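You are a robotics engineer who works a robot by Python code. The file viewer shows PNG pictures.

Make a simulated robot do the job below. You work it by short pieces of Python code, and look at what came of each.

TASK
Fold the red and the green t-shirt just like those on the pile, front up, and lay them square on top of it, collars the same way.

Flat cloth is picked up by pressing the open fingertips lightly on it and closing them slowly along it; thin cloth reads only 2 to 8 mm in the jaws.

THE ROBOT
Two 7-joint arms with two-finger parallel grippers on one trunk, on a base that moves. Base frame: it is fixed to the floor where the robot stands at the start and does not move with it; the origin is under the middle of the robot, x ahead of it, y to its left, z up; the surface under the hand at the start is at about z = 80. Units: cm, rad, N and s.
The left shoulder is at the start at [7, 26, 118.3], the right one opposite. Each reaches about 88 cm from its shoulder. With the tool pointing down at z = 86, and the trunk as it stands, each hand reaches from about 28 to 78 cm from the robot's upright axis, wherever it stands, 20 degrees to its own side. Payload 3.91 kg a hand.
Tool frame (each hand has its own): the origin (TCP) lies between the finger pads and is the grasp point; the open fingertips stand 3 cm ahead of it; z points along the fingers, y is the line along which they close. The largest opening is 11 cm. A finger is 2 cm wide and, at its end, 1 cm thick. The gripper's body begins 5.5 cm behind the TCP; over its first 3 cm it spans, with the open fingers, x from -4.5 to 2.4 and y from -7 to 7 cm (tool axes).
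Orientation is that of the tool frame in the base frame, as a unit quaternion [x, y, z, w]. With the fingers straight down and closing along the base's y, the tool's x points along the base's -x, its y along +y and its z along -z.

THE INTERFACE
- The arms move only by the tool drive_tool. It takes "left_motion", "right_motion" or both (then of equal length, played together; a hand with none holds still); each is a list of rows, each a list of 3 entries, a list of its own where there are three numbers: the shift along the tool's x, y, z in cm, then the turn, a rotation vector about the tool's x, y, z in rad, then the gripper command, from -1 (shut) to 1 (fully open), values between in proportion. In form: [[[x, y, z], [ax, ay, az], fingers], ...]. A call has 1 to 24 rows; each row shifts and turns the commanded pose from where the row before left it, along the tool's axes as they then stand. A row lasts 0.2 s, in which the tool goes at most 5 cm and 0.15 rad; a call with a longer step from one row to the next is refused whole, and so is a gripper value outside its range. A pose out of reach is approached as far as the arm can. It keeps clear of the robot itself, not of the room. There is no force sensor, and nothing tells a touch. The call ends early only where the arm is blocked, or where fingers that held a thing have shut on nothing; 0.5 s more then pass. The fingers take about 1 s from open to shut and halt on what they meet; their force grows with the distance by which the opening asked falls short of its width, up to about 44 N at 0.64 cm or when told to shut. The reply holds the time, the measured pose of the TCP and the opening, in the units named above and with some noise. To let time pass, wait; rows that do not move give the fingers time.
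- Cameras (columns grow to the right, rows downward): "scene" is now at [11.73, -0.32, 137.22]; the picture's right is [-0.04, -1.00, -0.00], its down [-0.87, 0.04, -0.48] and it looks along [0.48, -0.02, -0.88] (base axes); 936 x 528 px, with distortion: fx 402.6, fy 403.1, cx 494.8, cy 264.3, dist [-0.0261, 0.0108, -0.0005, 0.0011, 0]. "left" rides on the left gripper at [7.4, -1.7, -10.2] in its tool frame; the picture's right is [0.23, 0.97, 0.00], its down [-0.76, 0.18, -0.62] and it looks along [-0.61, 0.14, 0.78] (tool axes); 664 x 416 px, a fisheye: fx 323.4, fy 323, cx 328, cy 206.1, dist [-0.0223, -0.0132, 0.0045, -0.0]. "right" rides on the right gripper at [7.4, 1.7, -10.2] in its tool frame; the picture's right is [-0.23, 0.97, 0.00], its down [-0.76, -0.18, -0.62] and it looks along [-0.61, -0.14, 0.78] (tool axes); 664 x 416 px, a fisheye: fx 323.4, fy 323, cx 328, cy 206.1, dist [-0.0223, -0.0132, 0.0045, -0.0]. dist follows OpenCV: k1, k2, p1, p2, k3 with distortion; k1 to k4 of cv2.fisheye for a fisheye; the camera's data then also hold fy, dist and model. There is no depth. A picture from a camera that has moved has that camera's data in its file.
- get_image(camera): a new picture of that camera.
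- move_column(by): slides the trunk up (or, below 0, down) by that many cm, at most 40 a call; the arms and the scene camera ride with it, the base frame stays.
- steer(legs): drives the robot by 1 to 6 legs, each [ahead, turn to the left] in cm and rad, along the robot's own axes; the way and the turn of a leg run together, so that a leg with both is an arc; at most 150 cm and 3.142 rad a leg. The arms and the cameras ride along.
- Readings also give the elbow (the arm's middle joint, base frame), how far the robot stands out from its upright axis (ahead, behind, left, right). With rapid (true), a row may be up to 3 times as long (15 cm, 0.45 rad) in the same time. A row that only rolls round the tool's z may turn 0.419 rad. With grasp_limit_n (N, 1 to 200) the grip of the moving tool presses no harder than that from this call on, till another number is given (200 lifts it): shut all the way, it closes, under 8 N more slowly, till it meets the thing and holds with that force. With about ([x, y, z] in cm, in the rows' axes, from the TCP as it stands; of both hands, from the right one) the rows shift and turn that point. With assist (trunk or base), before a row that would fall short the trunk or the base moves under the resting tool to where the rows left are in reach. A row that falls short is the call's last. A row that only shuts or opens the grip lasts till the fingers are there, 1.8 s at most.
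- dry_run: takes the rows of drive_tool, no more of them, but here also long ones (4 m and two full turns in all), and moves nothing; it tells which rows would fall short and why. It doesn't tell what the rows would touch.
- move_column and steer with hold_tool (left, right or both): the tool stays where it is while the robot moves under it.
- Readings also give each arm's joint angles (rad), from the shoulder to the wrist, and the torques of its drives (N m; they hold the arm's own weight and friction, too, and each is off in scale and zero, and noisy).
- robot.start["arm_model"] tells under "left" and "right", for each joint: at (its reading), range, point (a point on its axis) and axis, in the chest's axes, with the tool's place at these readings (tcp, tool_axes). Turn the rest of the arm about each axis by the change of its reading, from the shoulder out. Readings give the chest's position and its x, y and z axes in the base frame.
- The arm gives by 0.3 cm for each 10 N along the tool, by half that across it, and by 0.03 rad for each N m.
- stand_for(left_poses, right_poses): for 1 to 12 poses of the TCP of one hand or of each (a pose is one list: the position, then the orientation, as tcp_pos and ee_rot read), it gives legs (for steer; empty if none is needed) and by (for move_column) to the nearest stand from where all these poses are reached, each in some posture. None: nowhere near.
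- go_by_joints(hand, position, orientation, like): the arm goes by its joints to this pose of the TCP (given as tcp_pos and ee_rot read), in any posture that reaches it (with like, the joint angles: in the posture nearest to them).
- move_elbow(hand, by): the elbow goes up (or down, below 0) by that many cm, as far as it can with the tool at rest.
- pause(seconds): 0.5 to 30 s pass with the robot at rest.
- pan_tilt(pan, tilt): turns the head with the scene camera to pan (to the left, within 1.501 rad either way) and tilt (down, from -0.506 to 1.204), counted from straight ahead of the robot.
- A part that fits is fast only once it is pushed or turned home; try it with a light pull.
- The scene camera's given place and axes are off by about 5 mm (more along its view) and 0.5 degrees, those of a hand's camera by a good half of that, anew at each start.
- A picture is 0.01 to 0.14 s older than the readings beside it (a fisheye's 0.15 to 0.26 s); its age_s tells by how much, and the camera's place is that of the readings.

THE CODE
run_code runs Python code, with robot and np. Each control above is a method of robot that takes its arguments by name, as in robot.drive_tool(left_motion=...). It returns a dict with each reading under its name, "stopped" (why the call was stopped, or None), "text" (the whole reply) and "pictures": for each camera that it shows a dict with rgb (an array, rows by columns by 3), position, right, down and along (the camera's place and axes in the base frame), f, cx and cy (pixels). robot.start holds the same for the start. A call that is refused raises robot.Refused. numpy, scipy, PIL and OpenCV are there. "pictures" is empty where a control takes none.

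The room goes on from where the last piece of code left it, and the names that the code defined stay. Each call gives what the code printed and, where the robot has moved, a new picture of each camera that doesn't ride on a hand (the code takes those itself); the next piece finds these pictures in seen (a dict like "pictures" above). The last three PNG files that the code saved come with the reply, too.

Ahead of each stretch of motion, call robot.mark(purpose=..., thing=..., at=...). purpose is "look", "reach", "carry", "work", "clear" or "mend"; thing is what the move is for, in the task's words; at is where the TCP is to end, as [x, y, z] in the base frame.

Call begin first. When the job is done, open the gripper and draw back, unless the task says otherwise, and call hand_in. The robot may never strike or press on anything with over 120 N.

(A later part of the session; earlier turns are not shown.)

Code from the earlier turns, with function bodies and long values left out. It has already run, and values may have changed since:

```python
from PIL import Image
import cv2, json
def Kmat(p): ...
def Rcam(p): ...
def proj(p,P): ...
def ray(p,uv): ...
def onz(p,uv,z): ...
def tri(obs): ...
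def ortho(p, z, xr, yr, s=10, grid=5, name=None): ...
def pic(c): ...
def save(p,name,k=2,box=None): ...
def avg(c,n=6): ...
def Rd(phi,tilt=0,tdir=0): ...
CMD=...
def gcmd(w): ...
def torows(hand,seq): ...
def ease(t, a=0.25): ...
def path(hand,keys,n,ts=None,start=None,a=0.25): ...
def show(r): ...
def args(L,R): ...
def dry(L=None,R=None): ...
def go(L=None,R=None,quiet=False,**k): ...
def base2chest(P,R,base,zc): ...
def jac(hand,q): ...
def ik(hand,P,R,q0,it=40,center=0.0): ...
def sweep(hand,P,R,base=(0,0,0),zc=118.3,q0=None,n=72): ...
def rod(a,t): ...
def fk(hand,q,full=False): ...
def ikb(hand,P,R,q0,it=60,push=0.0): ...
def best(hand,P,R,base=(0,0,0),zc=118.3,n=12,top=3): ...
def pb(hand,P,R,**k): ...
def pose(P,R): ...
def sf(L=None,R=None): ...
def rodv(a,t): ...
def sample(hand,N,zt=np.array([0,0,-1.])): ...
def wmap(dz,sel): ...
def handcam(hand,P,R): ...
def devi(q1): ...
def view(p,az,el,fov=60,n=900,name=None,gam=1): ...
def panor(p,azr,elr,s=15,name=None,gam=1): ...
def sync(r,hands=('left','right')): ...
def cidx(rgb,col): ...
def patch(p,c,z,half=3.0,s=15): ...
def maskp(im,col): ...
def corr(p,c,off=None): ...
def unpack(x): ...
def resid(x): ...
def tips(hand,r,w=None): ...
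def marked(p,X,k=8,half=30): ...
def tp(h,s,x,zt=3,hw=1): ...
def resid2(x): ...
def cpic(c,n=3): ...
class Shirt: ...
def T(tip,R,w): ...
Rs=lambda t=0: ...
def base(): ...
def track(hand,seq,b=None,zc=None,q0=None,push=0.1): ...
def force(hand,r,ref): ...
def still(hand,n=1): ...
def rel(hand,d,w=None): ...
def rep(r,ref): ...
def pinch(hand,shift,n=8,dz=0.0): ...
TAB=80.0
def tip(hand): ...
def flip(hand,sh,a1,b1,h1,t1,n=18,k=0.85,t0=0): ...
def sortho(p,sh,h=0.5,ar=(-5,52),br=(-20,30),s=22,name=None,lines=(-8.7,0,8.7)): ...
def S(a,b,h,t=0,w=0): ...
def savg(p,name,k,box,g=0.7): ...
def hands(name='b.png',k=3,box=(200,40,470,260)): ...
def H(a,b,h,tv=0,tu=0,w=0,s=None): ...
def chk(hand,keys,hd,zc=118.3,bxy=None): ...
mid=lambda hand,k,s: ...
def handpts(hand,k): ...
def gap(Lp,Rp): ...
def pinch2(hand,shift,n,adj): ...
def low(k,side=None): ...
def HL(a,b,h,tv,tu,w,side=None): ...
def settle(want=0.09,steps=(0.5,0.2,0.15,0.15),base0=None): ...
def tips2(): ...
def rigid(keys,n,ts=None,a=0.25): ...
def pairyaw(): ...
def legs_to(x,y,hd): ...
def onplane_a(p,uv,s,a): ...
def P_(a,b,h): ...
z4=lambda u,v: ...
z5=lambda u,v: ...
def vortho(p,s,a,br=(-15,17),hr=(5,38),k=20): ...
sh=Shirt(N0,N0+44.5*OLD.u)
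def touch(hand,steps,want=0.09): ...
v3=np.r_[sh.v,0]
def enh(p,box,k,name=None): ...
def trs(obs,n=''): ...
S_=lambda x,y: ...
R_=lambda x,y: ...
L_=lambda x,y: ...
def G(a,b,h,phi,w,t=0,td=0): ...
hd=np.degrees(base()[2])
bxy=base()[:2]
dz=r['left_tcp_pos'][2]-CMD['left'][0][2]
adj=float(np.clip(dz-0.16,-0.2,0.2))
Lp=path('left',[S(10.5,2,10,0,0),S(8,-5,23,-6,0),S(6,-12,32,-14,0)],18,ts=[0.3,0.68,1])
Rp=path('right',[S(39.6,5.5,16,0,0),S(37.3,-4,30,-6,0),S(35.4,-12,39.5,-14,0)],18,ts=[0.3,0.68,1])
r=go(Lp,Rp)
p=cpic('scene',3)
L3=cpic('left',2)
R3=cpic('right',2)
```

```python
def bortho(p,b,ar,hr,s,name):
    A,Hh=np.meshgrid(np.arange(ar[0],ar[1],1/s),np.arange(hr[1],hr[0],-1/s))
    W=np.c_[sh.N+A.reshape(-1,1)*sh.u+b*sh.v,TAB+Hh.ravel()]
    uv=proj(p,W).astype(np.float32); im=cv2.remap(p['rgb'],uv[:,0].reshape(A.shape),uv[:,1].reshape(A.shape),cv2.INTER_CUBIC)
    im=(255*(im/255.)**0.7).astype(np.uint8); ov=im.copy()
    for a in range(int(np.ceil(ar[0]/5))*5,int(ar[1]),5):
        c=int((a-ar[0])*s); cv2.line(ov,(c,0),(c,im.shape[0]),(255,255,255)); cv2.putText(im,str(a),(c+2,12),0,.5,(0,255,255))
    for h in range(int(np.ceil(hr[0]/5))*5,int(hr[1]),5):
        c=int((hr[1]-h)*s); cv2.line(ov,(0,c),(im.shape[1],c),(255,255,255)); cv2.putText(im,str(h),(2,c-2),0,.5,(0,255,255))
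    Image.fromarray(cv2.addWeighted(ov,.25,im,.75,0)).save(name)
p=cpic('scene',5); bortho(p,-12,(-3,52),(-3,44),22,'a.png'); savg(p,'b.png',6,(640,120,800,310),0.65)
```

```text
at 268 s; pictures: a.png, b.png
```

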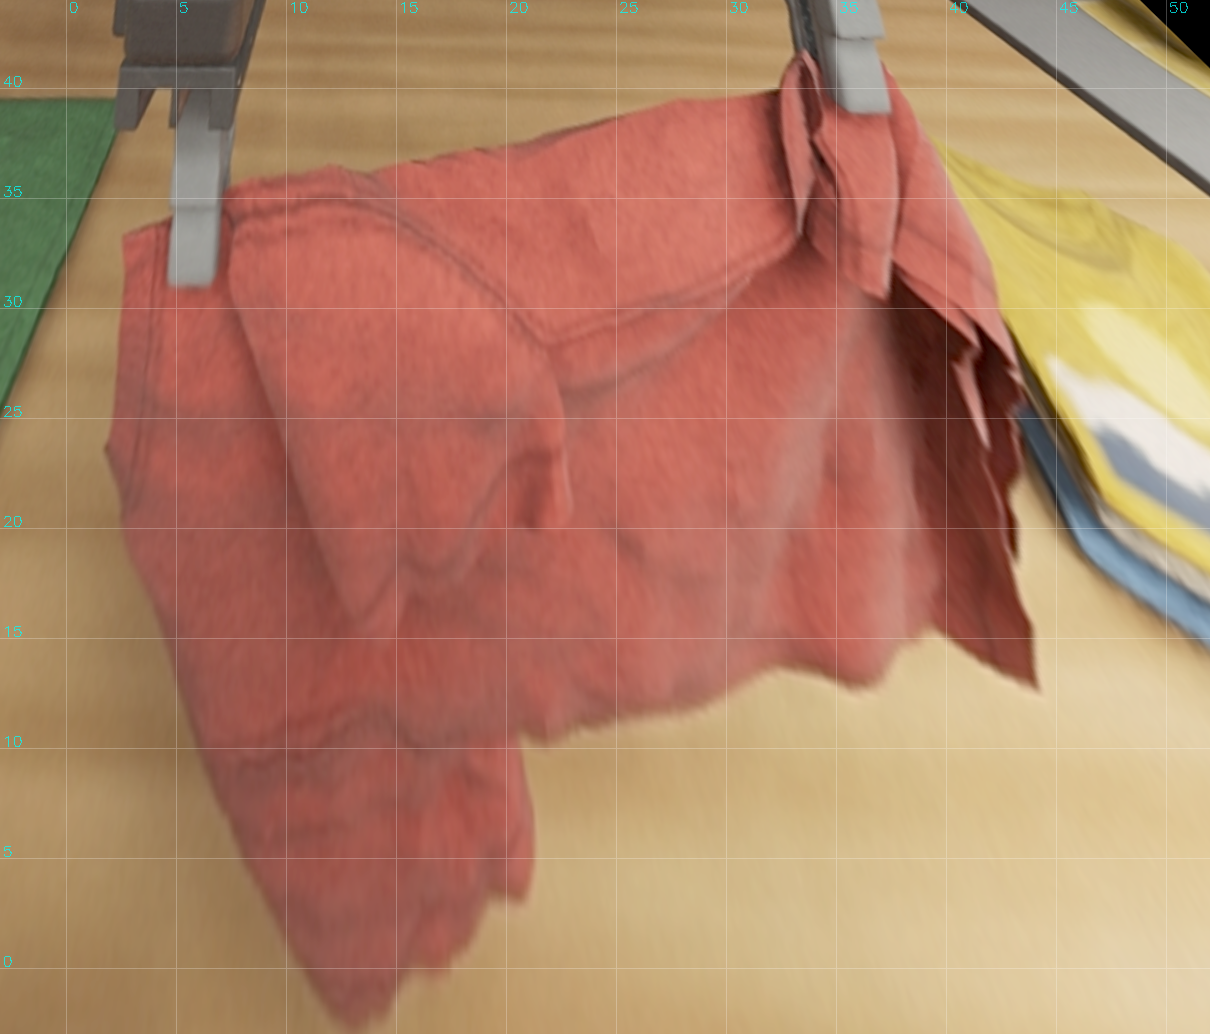

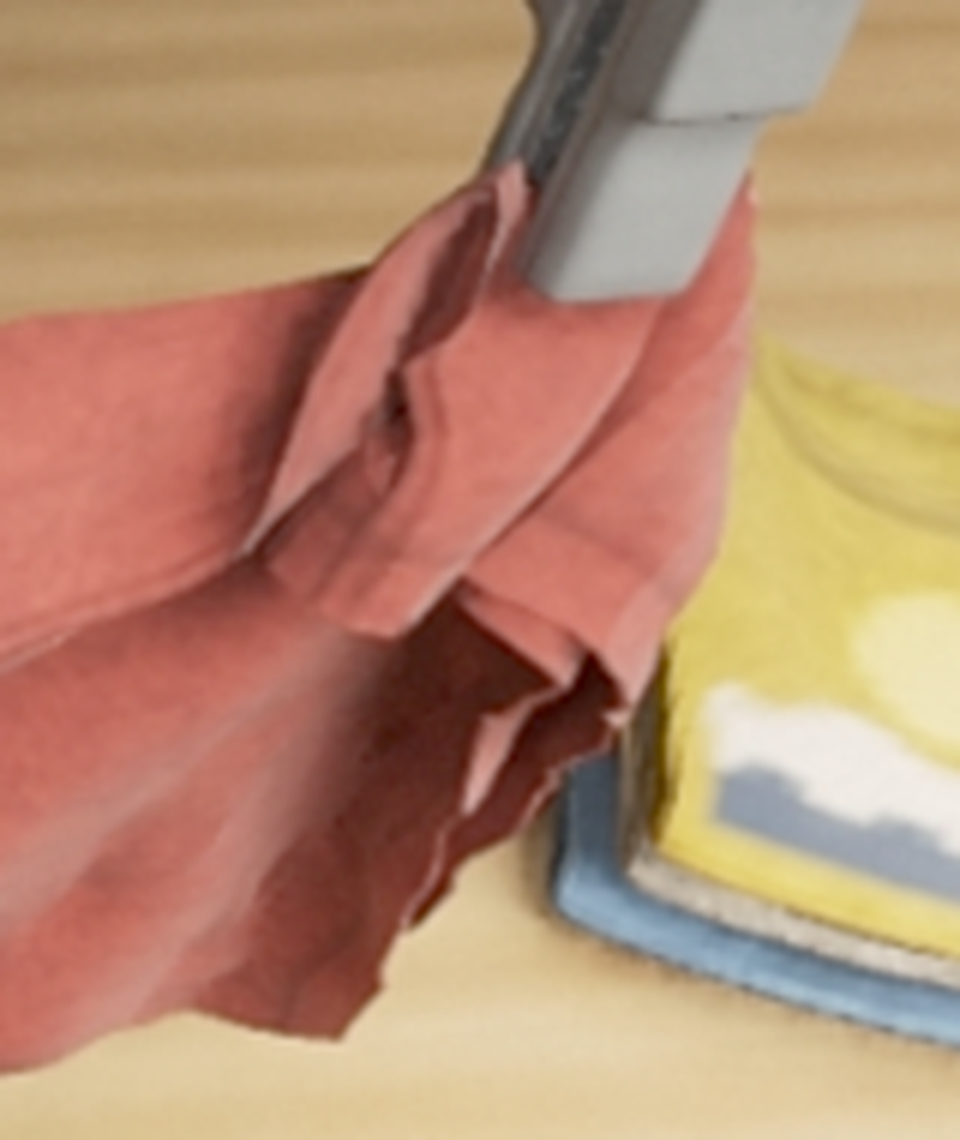

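```python
La=path('left',[S(3,-18,35,-24,0),S(0.5,-24,35,-33,0)],9); Ra=path('right',[S(32.6,-18,41,-24,0),S(30.3,-24,39.7,-33,0)],9)
Lb=path('left',[S(0.5,-20,31.8,-28,0),S(0.5,-8,20,-16,0),S(0.5,6,6.2,-6,0),S(0.5,12.3,1.3,-4,0)],22,start=La[-1],ts=[0.1,0.44,0.83,1],a=0.2)
Rb=path('right',[S(30.3,-20,36.5,-28,0),S(30.3,-8,24.7,-16,0),S(30.3,7.2,9.7,-6,0),S(30.3,16.3,2.6,-4,0)],22,start=Ra[-1],ts=[0.1,0.44,0.83,1],a=0.2)
print(chk('left',(La+Lb)[::3],hd,125,bxy)); print(chk('right',(Ra+Rb)[::3],hd,125,bxy))
d=dry(La+Lb[1::2],Ra+Rb[1::2])
```

```text
0.0/0.25j4 0.0/0.17j4 0.0/0.04j4 0.0/0.01j4 0.0/0.05j4 0.0/0.15j4 0.0/0.29j4 0.0/0.44j5 0.0/0.42j5 0.0/0.42j5 0.0/0.42j5
0.0/0.35j4 0.0/0.30j4 0.0/0.20j4 0.0/0.16j4 0.0/0.21j4 0.0/0.30j4 0.0/0.43j4 0.0/0.42j3 0.0/0.40j5 0.0/0.37j5 0.0/0.34j2
left_motion max step 5.68 0.07
right_motion max step 6.96 0.07
every row is in reach
at 268 s; pictures: scene
```

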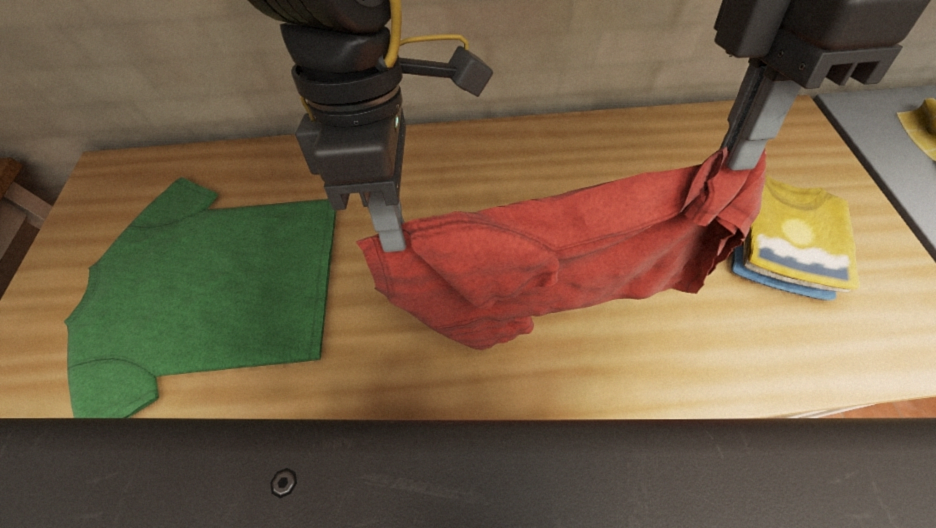

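```python
La=path('left',[S(3,-18,35,-27,0),S(0.5,-23.3,35,-38,0)],9); Ra=path('right',[S(32.6,-18,41,-24,0),S(30.3,-23.3,39.7,-33,0)],9)
Lb=path('left',[S(0.5,-19.5,31.8,-31,0),S(0.5,-8,20,-16,0),S(0.5,6,6.2,-6,0),S(0.5,12.5,1.3,-4,0)],22,start=La[-1],ts=[0.1,0.44,0.83,1],a=0.2)
Rb=path('right',[S(30.3,-19.5,36.5,-28,0),S(30.3,-8,24.7,-16,0),S(30.3,7.2,9.7,-6,0),S(30.3,16.5,2.6,-4,0)],22,start=Ra[-1],ts=[0.1,0.44,0.83,1],a=0.2)
robot.mark(purpose='mend',thing='red t-shirt',at=list(map(float,Lb[-1][0])))
r=go(La,Ra)
if not r['stopped']: r=go(Lb,Rb)
p=cpic('scene',4); sortho(p,sh,0.6,(-10,50),(-24,24),20,'a.png',lines=(7,))
L3=cpic('left',2);R3=cpic('right',2)
Image.fromarray(np.hstack([L3['rgb'],R3['rgb']])).resize((1992,624),Image.BICUBIC).save('b.png')
```

```text
left [28.11, -16.07, 117.41] err [-0.01  0.    0.05] [-0.001 -0.     0.002] w 0.44 q [2.108, 0.539, -1.66, 2.461, -0.778, 0.965, -0.709] tau [18.36, -2.12, 8.87, -1.74, 0.6, 0.57, -0.21] elb [43.5, 12.2, 142.3]
right [29.64, -45.81, 122.18] err [-0.18  0.01 -0.04] [-0.001 -0.006 -0.005] w 0.33 q [2.288, 0.497, -1.667, 2.342, -0.969, 1.161, 2.058] tau [13.81, -0.42, 4.88, -3.07, 0.48, 0.71, 0.23] elb [36.8, -71.8, 147.7]
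t 270.4 stopped None base [4.65, -28.87, -0.044] chest [5.27, -29.05, 125.14] out [44.0, 28.0, 49.0, 48.0]
left [62.13, -13.83, 84.3] err [-0.09  0.06  0.01] [-0.004  0.004 -0.002] w 0.44 q [1.574, 0.246, -2.182, 1.347, -0.993, 0.202, -1.899] tau [29.37, -0.34, 8.21, -0.25, -0.07, 0.21, -0.21] elb [51.0, 1.8, 123.5]
right [68.09, -43.29, 85.65] err [-0.02  0.08  0.06] [-0.002  0.002  0.003] w 0.33 q [1.515, -0.072, -2.246, 0.742, -1.093, 0.485, 0.82] tau [25.55, 0.41, 2.63, -2.02, -0.03, 0.21, 0.21] elb [48.7, -51.8, 121.1]
t 275.6 stopped None base [4.65, -28.87, -0.044] chest [5.3, -29.0, 125.13] out [70.0, 28.0, 41.0, 32.0]
at 276 s; pictures: scene, a.png, b.png
```

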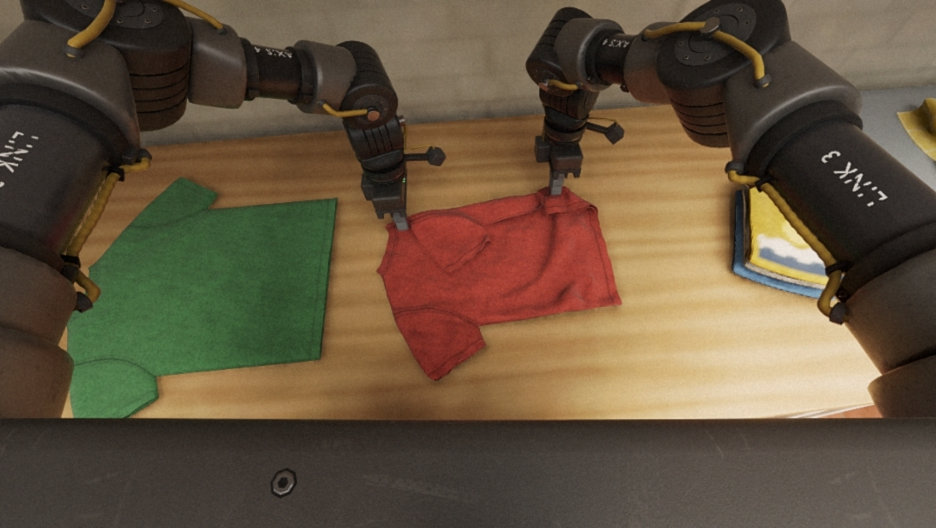

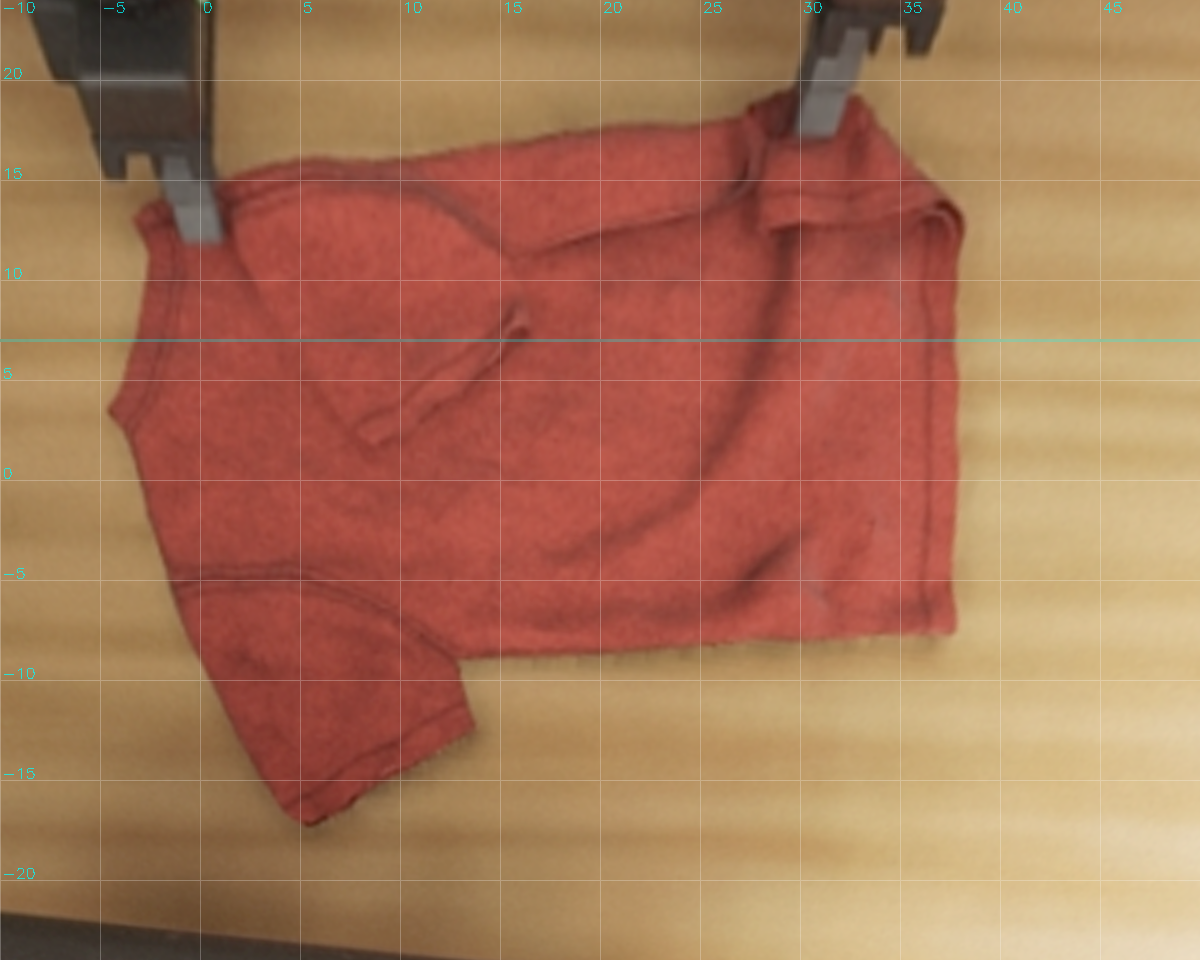

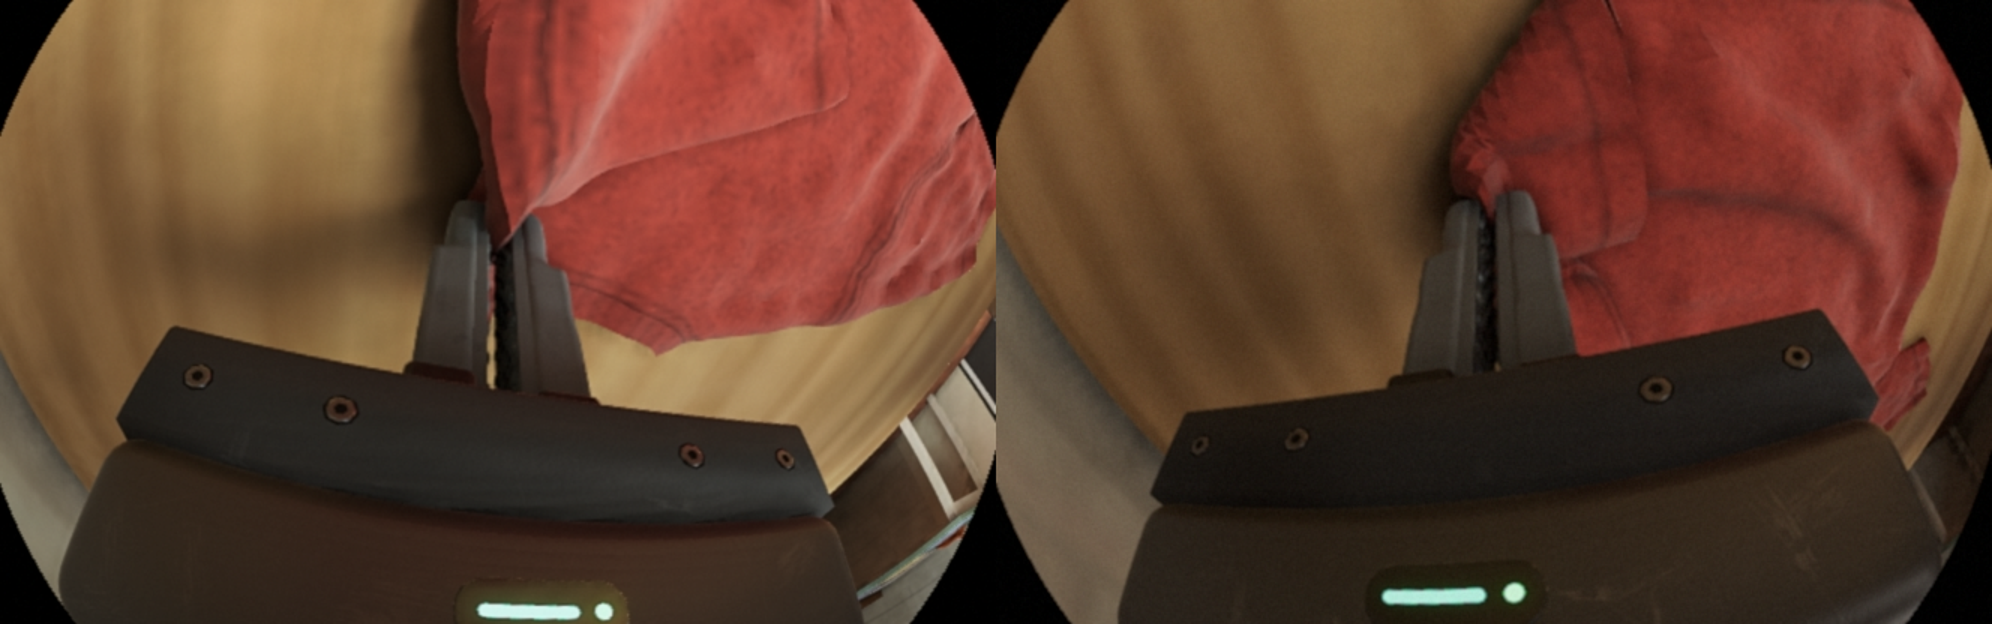

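```python
Rp=path('right',[S(31.2,16.3,1.8,-2,0),S(31.2,16.3,2.0,0,2.5),S(31,15.5,6.5,0,3.8),S(30.5,14,7,0,4.0)],13,ts=[0.22,0.5,0.82,1],a=0.12)
robot.mark(purpose='mend',thing='red t-shirt',at=list(map(float,Rp[-1][0])))
r=go(None,Rp)
p=cpic('scene',4); sortho(p,sh,0.6,(10,48),(-12,24),26,'a.png',lines=(8.5,))
R3=cpic('right',4); savg(R3,'b.png',2,(0,0,664,330),0.7); sortho(R3,sh,0.6,(18,44),(0,24),36,'c.png',lines=(8.5,))
```

```text
left [62.17, -13.85, 84.29] err [-0.05  0.04 -0.  ] [-0.004  0.004 -0.003] w 0.44 q [1.574, 0.244, -2.182, 1.346, -0.993, 0.204, -1.899] tau [30.38, 0.79, 9.15, 0.15, -0.13, 0.22, -0.2] elb [51.0, 1.7, 123.5]
right [65.41, -43.73, 90.06] err [-0.01  0.01  0.06] [-0.003 -0.003  0.004] w 4.07 q [1.623, 0.113, -2.07, 1.182, -1.127, 0.225, 0.995] tau [24.35, 0.44, 5.38, -1.03, 0.0, 0.28, 0.18] elb [49.0, -58.6, 125.6]
t 278.7 stopped None base [4.65, -28.87, -0.044] chest [5.31, -29.02, 125.13] out [66.0, 28.0, 41.0, 36.0]
at 279 s; pictures: scene, a.png, b.png, c.png
```

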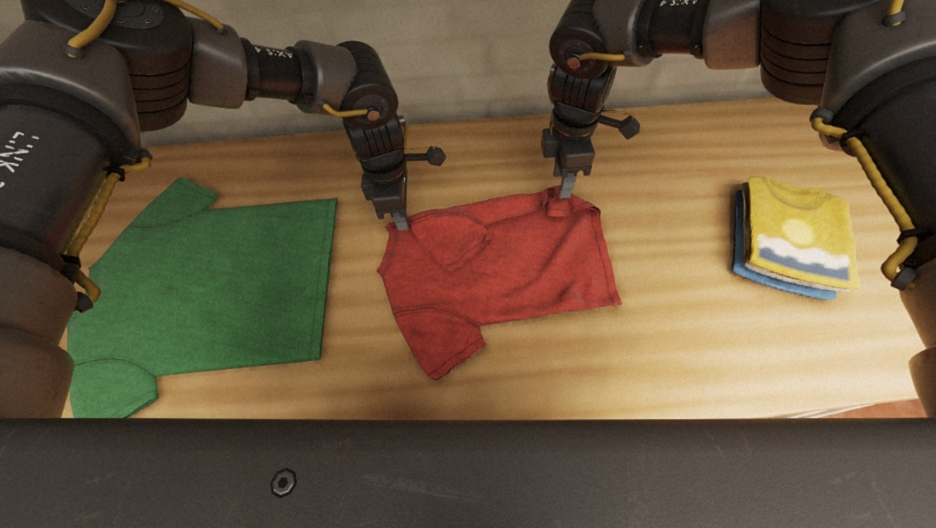

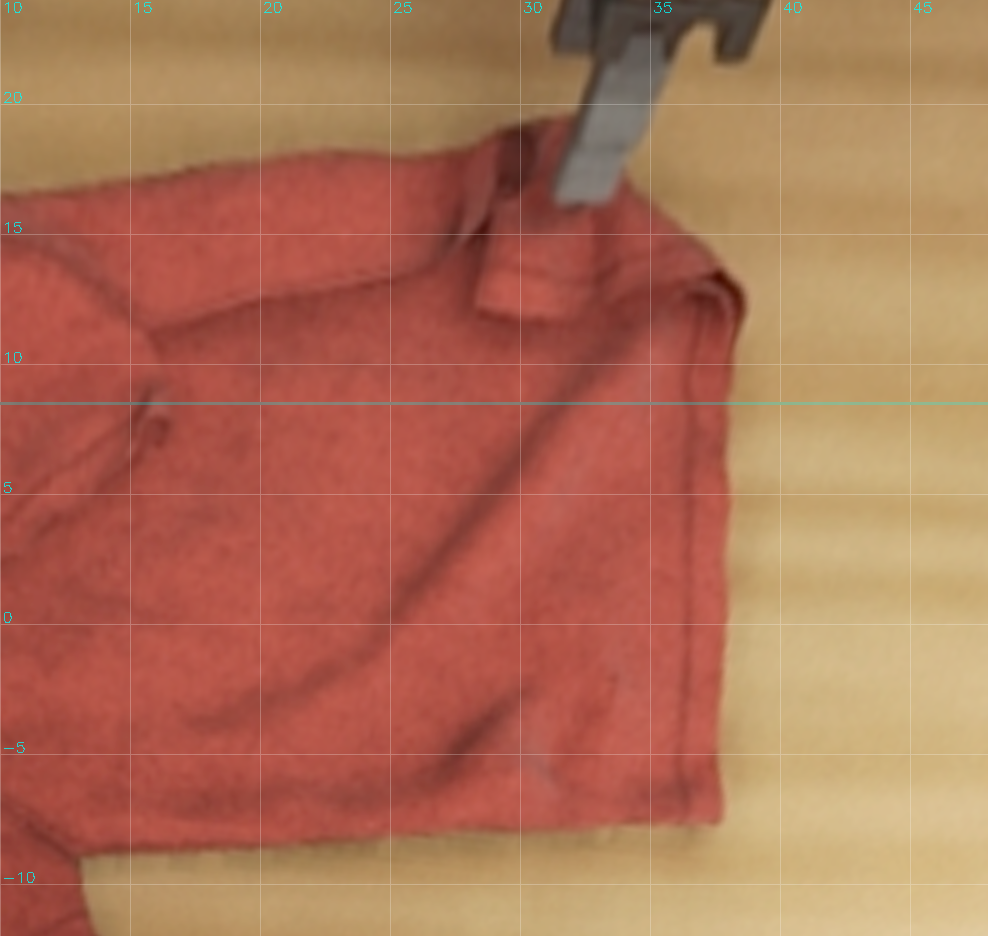

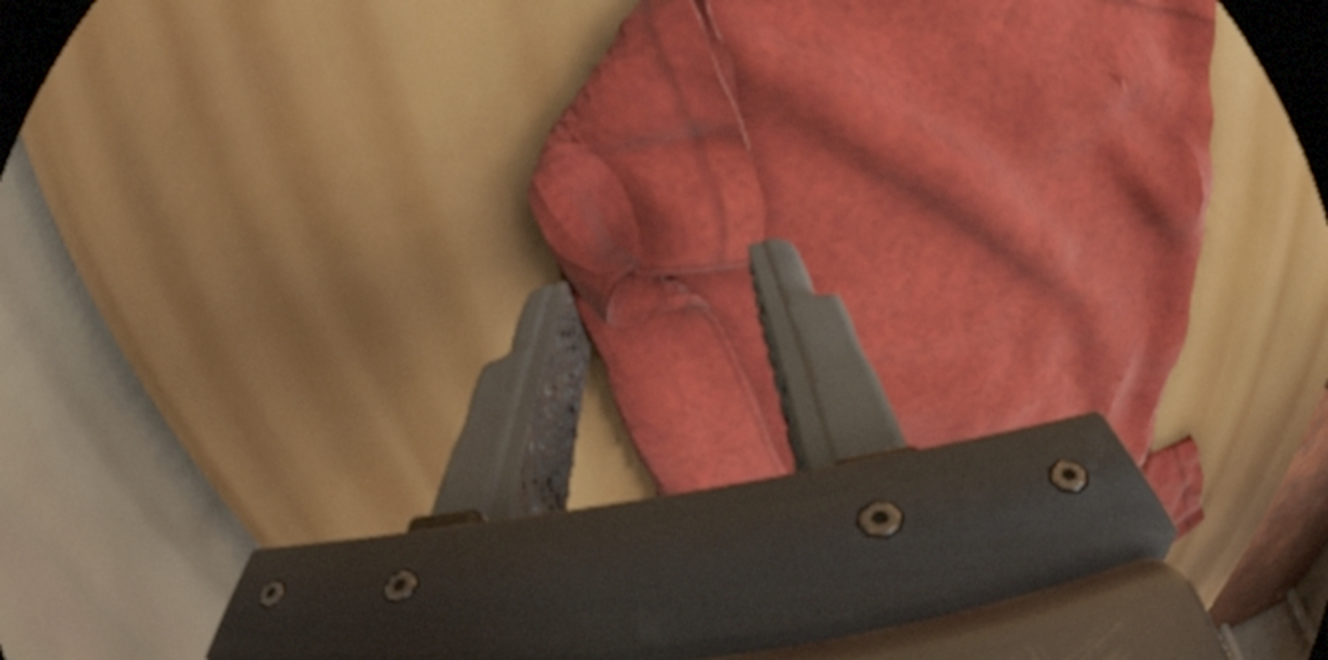

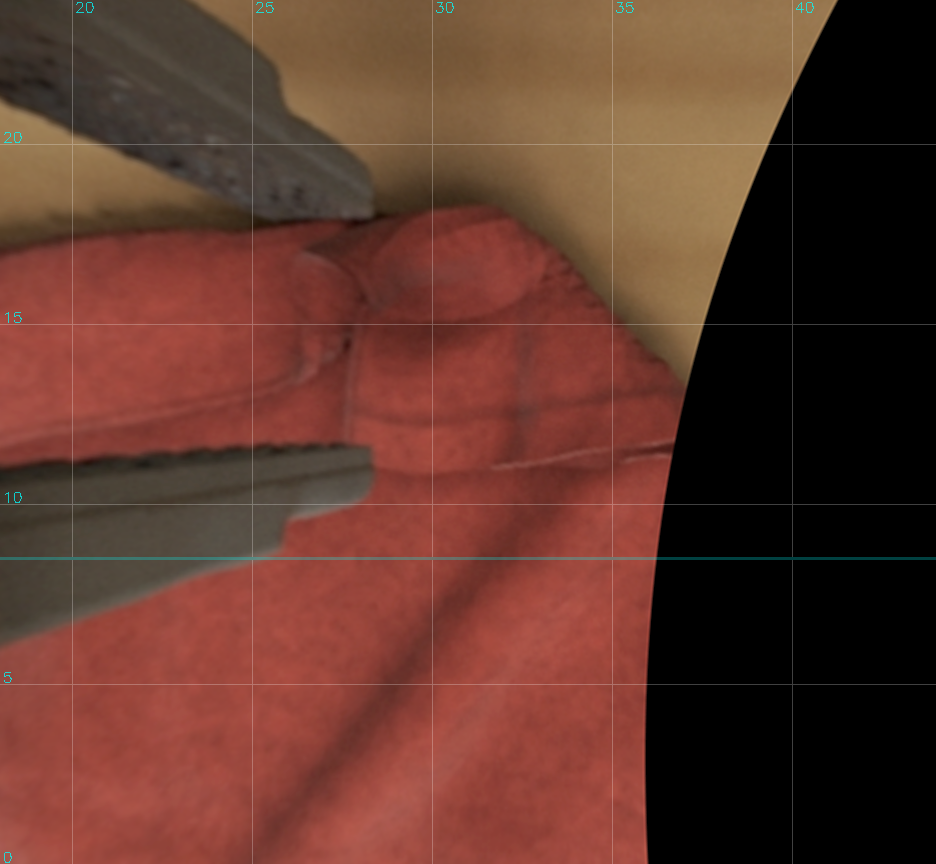

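```python
Rp=path('right',[S(29.7,12.5,3.0,8,4.2),S(29.7,12.4,0.8,8,4.2)],8,ts=[0.6,1])
robot.mark(purpose='mend',thing='red t-shirt',at=list(map(float,Rp[-1][0])))
r=go(None,Rp,quiet=True); print(r['right_tcp_pos'][2]-CMD['right'][0][2])
Ra=cpic('right',2)
r=go(None,pinch2('right',0.9*v3+[0,0,-0.08],8,0))
R3=cpic('right',3); L3=Ra; hands()
```

```text
0.01919579377529601
left [62.16, -13.85, 84.3] err [-0.06  0.04  0.01] [-0.004  0.004 -0.003] w 0.44 q [1.576, 0.244, -2.182, 1.346, -0.995, 0.204, -1.899] tau [29.7, 0.52, 8.82, -0.29, -0.04, 0.25, -0.2] elb [51.0, 1.7, 123.5]
right [64.24, -43.03, 83.76] err [-0.02 -0.01  0.07] [-0.001  0.001 -0.003] w 0.33 q [1.524, 0.147, -2.098, 1.297, -0.977, -0.031, 1.086] tau [23.05, 0.19, 5.49, -0.42, 0.09, 0.17, 0.19] elb [48.7, -59.8, 121.7]
t 283.3 stopped None base [4.65, -28.87, -0.044] chest [5.29, -29.02, 125.04] out [64.0, 28.0, 41.0, 37.0]
at 283 s; pictures: scene, b.png
```

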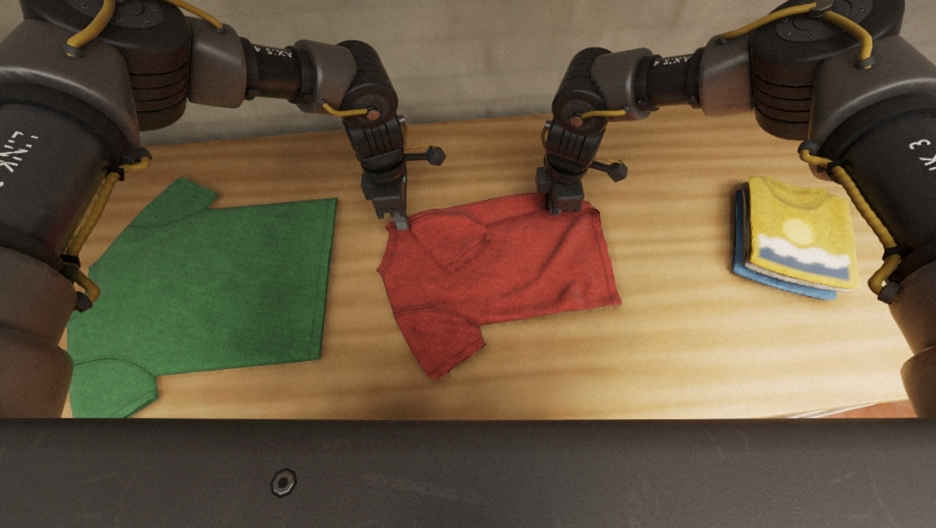

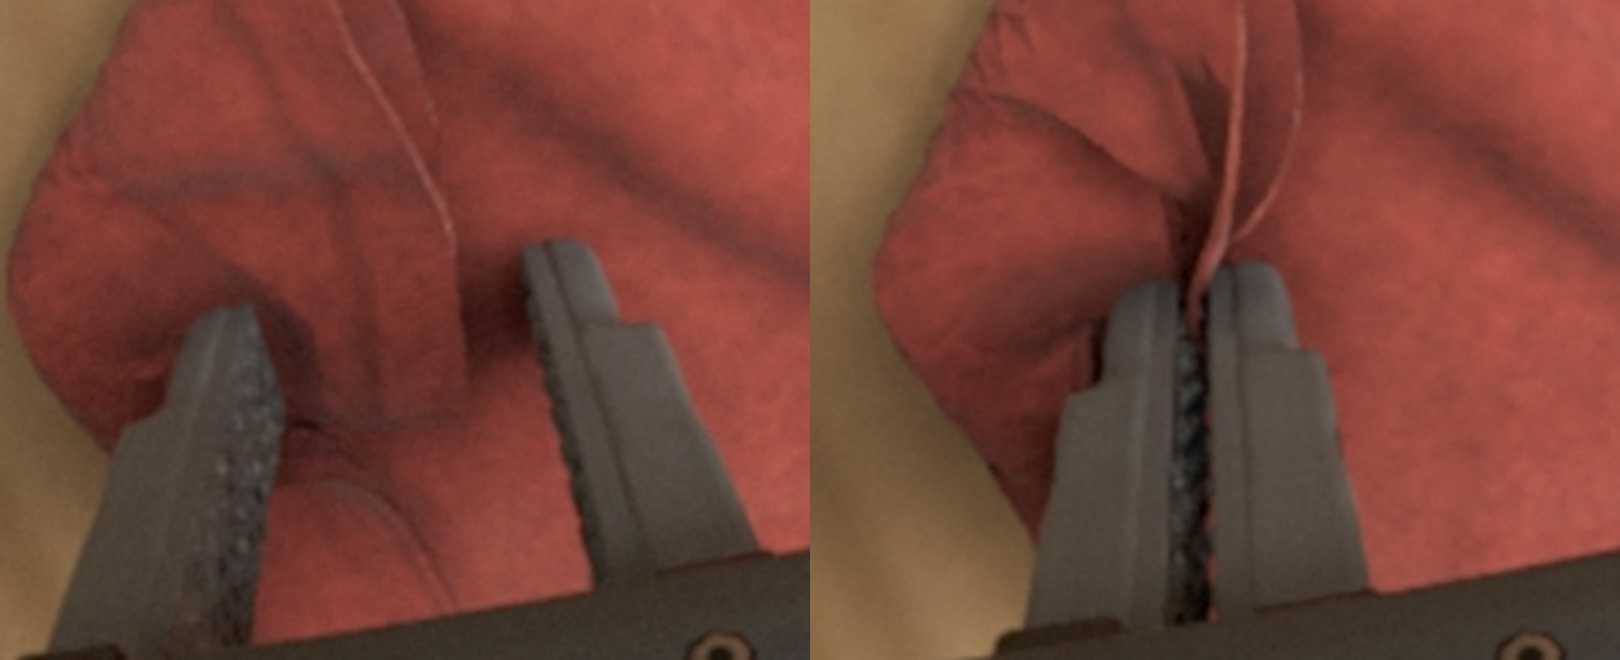

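```python
Rp=path('right',[G(31.5,13.5,4.0,-72,0,5,sh.av),G(36,13,5,-35,0,4,sh.av),G(39.3,11.0,2.0,3.7,0,3,sh.av)],19,ts=[0.25,0.6,1],a=0.18)
d=dry(None,Rp)
robot.mark(purpose='mend',thing='red t-shirt',at=list(map(float,Rp[-1][0])))
r=go(None,Rp)
p=cpic('scene',4); sortho(p,sh,0.6,(-8,50),(-20,24),20,'a.png',lines=(8.5,))
R3=cpic('right',4); savg(R3,'b.png',2,(0,0,664,330),0.7)
```

```text
right_motion max step 1.02 0.118
every row is in reach
left [62.16, -13.87, 84.3] err [-0.06  0.02  0.01] [-0.004  0.004 -0.003] w 0.44 q [1.573, 0.243, -2.183, 1.342, -0.991, 0.202, -1.901] tau [30.29, 0.76, 9.05, 0.26, -0.02, 0.14, -0.1] elb [51.0, 1.7, 123.5]
right [62.78, -52.77, 84.99] err [-0.05 -0.04 -0.01] [ 0.004 -0.002 -0.   ] w 0.33 q [1.606, 0.328, -2.215, 1.403, -0.916, 0.087, -0.569] tau [23.92, 1.16, 5.17, -0.43, -0.1, 0.19, 0.15] elb [47.3, -66.7, 124.7]
t 287.6 stopped None base [4.65, -28.87, -0.044] chest [5.29, -29.04, 125.26] out [68.0, 28.0, 41.0, 44.0]
at 288 s; pictures: scene, a.png, b.png
```

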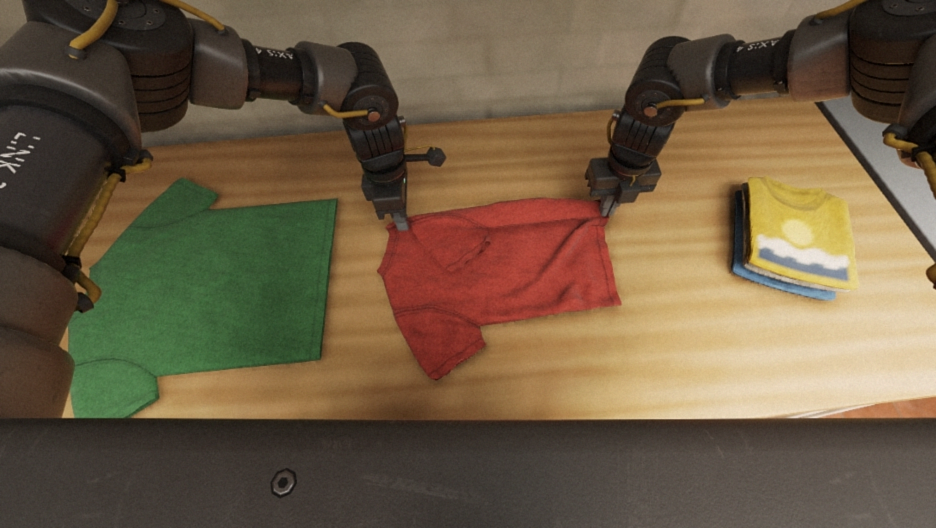

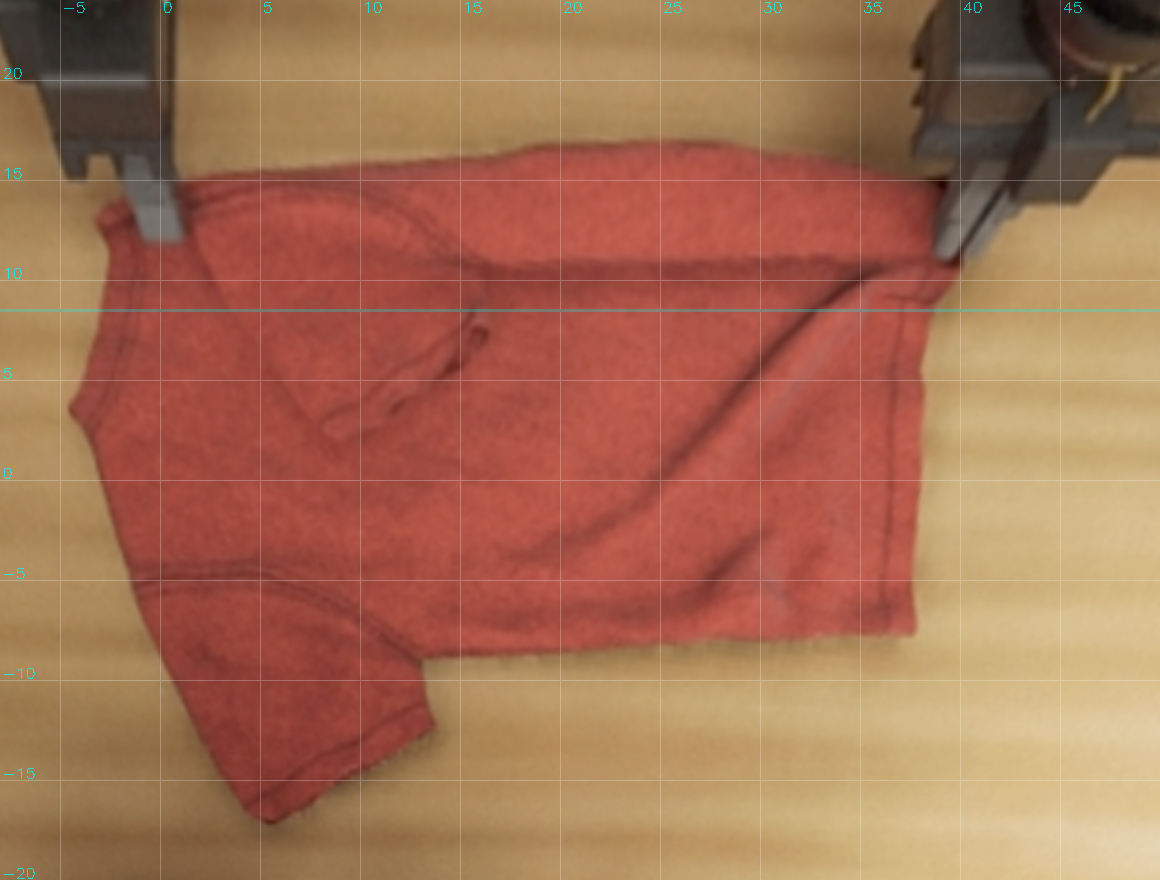

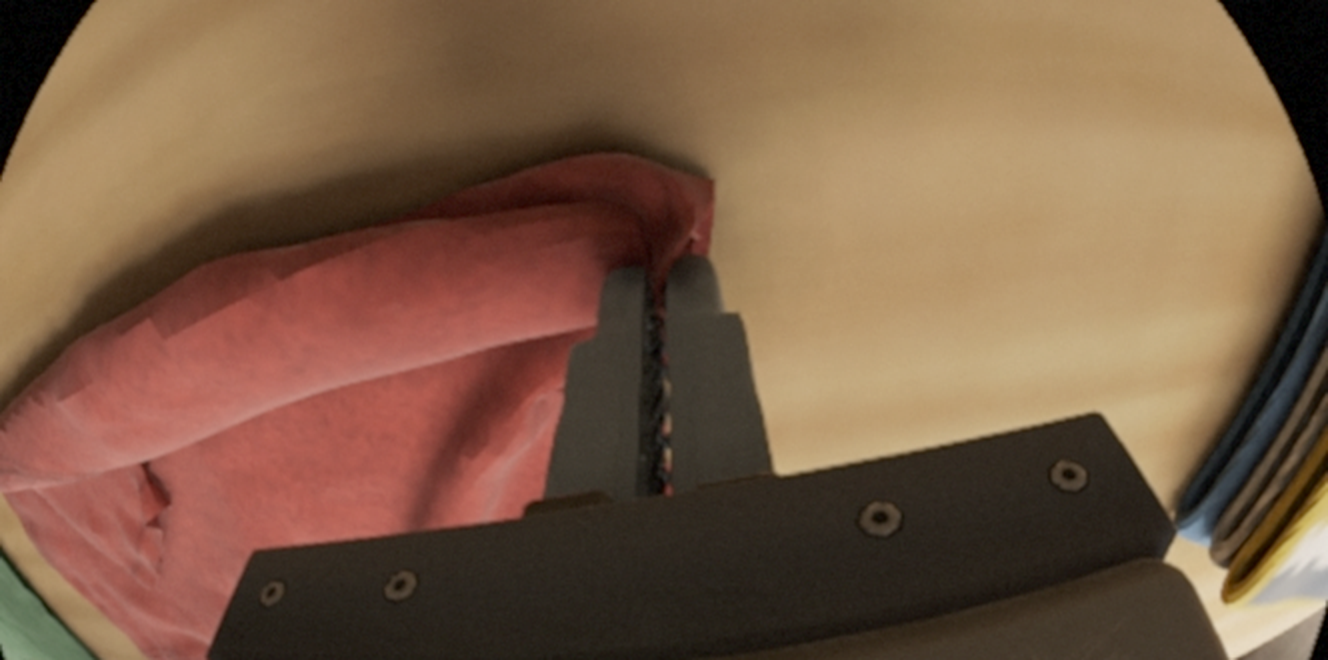

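```python
Rp=path('right',[H(38.8,16,7.5,6,0,0),H(38.2,20.3,10,12,0,0)],10)
d=dry(None,Rp)
robot.mark(purpose='mend',thing='red t-shirt',at=list(map(float,Rp[-1][0])))
r=go(None,Rp)
p=cpic('scene',4); sortho(p,sh,0.6,(-8,50),(-20,30),20,'a.png',lines=(8.5,))
R3=cpic('right',4); savg(R3,'b.png',2,(0,0,664,330),0.7)
```

```text
right_motion max step 1.62 0.036
every row is in reach
left [62.17, -13.89, 84.31] err [-0.05 -0.    0.02] [-0.005  0.005 -0.002] w 0.44 q [1.573, 0.244, -2.183, 1.342, -0.991, 0.202, -1.901] tau [29.72, 1.1, 8.24, 0.44, -0.43, 0.26, -0.14] elb [51.0, 1.7, 123.5]
right [71.47, -51.11, 92.97] err [-0.11 -0.05  0.04] [ 0.002 -0.003 -0.003] w 0.33 q [1.707, 0.25, -2.178, 1.213, -0.934, 0.148, -0.639] tau [25.02, 0.95, 5.09, -2.29, 0.13, -0.11, 0.2] elb [48.0, -63.8, 128.5]
t 290.4 stopped None base [4.65, -28.87, -0.044] chest [5.3, -29.05, 125.26] out [75.0, 28.0, 41.0, 41.0]
at 291 s; pictures: scene, a.png, b.png
```

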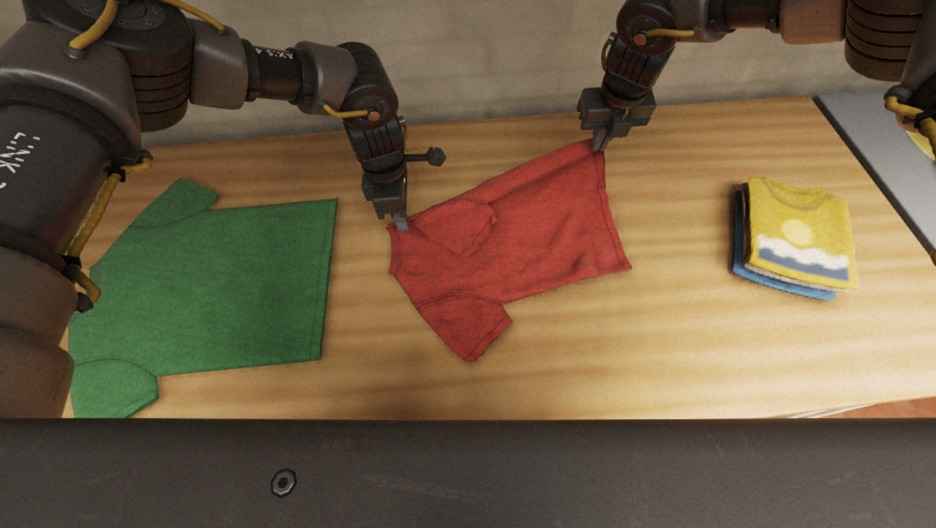

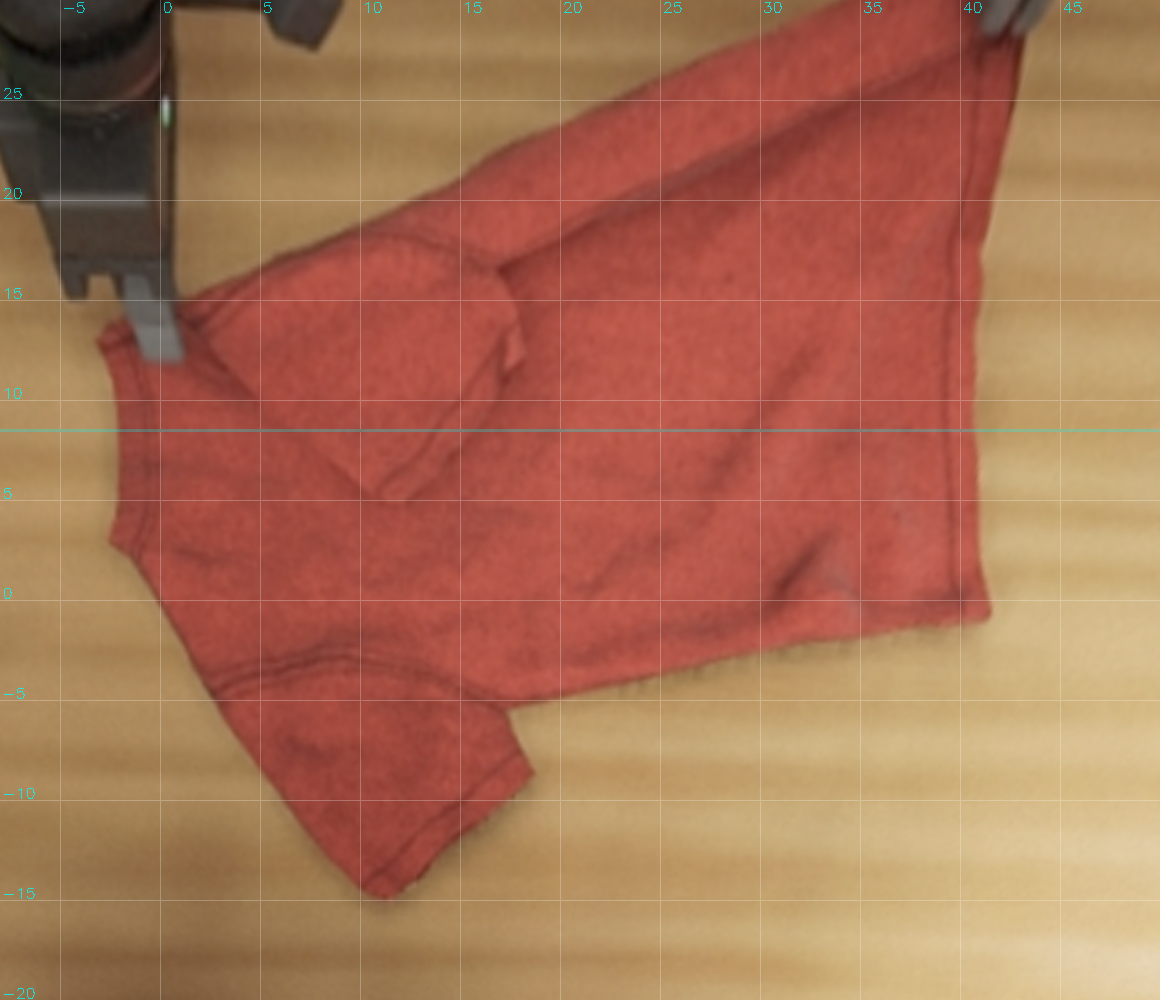

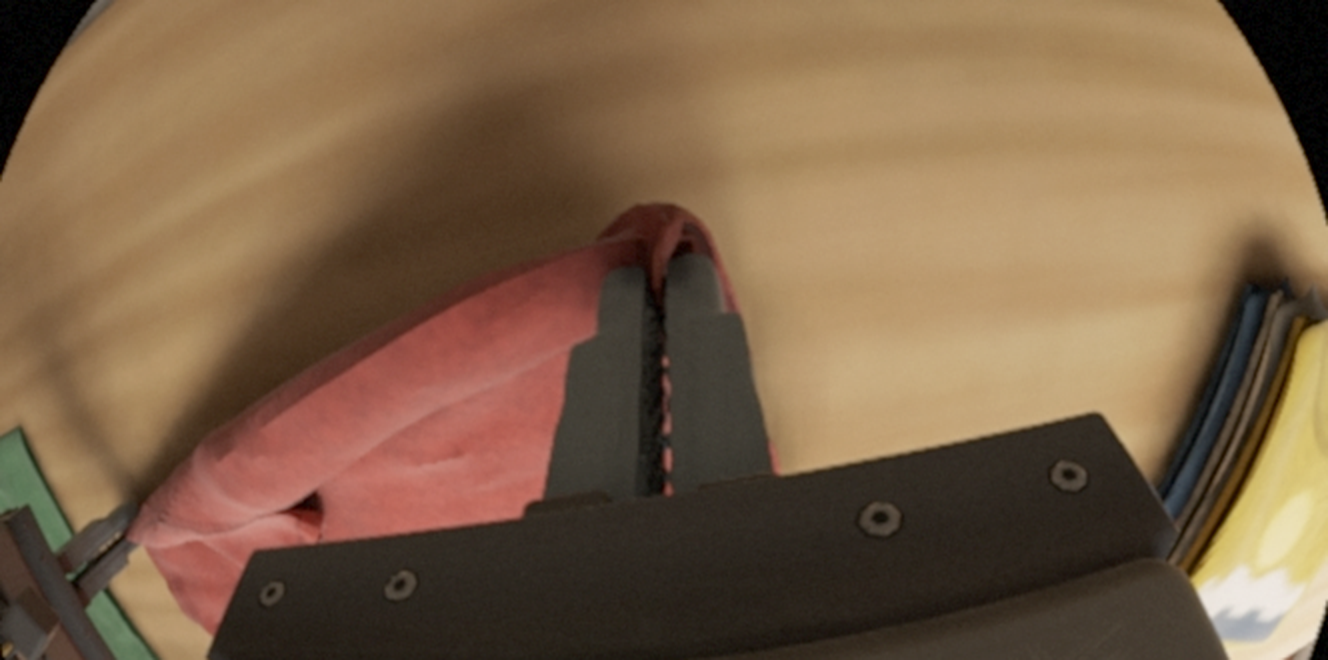

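```python
Rp=path('right',[H(38.3,21,6,14,0,0),H(38.9,17.3,1.6,8,0,0)],11)
d=dry(None,Rp)
robot.mark(purpose='mend',thing='red t-shirt',at=list(map(float,Rp[-1][0])))
r=go(None,Rp)
p=cpic('scene',4); sortho(p,sh,0.6,(-8,50),(-20,30),20,'a.png',lines=(8.5,))
R3=cpic('right',4); savg(R3,'b.png',2,(0,0,664,330),0.7)
```

```text
right_motion max step 1.23 0.022
every row is in reach
left [62.17, -13.86, 84.29] err [-0.05  0.03 -0.  ] [-0.004  0.004 -0.002] w 0.44 q [1.573, 0.243, -2.183, 1.342, -0.991, 0.202, -1.901] tau [29.73, 0.76, 8.48, -0.23, -0.14, 0.25, -0.17] elb [51.0, 1.7, 123.5]
right [68.74, -52.0, 84.6] err [-0.1  -0.06  0.03] [ 0.004  0.002 -0.006] w 0.33 q [1.559, 0.246, -2.203, 1.154, -0.881, 0.124, -0.672] tau [25.22, 1.42, 4.95, -0.72, 0.24, -0.02, 0.21] elb [48.1, -63.7, 123.0]
t 293.0 stopped None base [4.65, -28.87, -0.044] chest [5.3, -29.02, 125.26] out [73.0, 28.0, 41.0, 41.0]
at 293 s; pictures: scene, a.png, b.png
```

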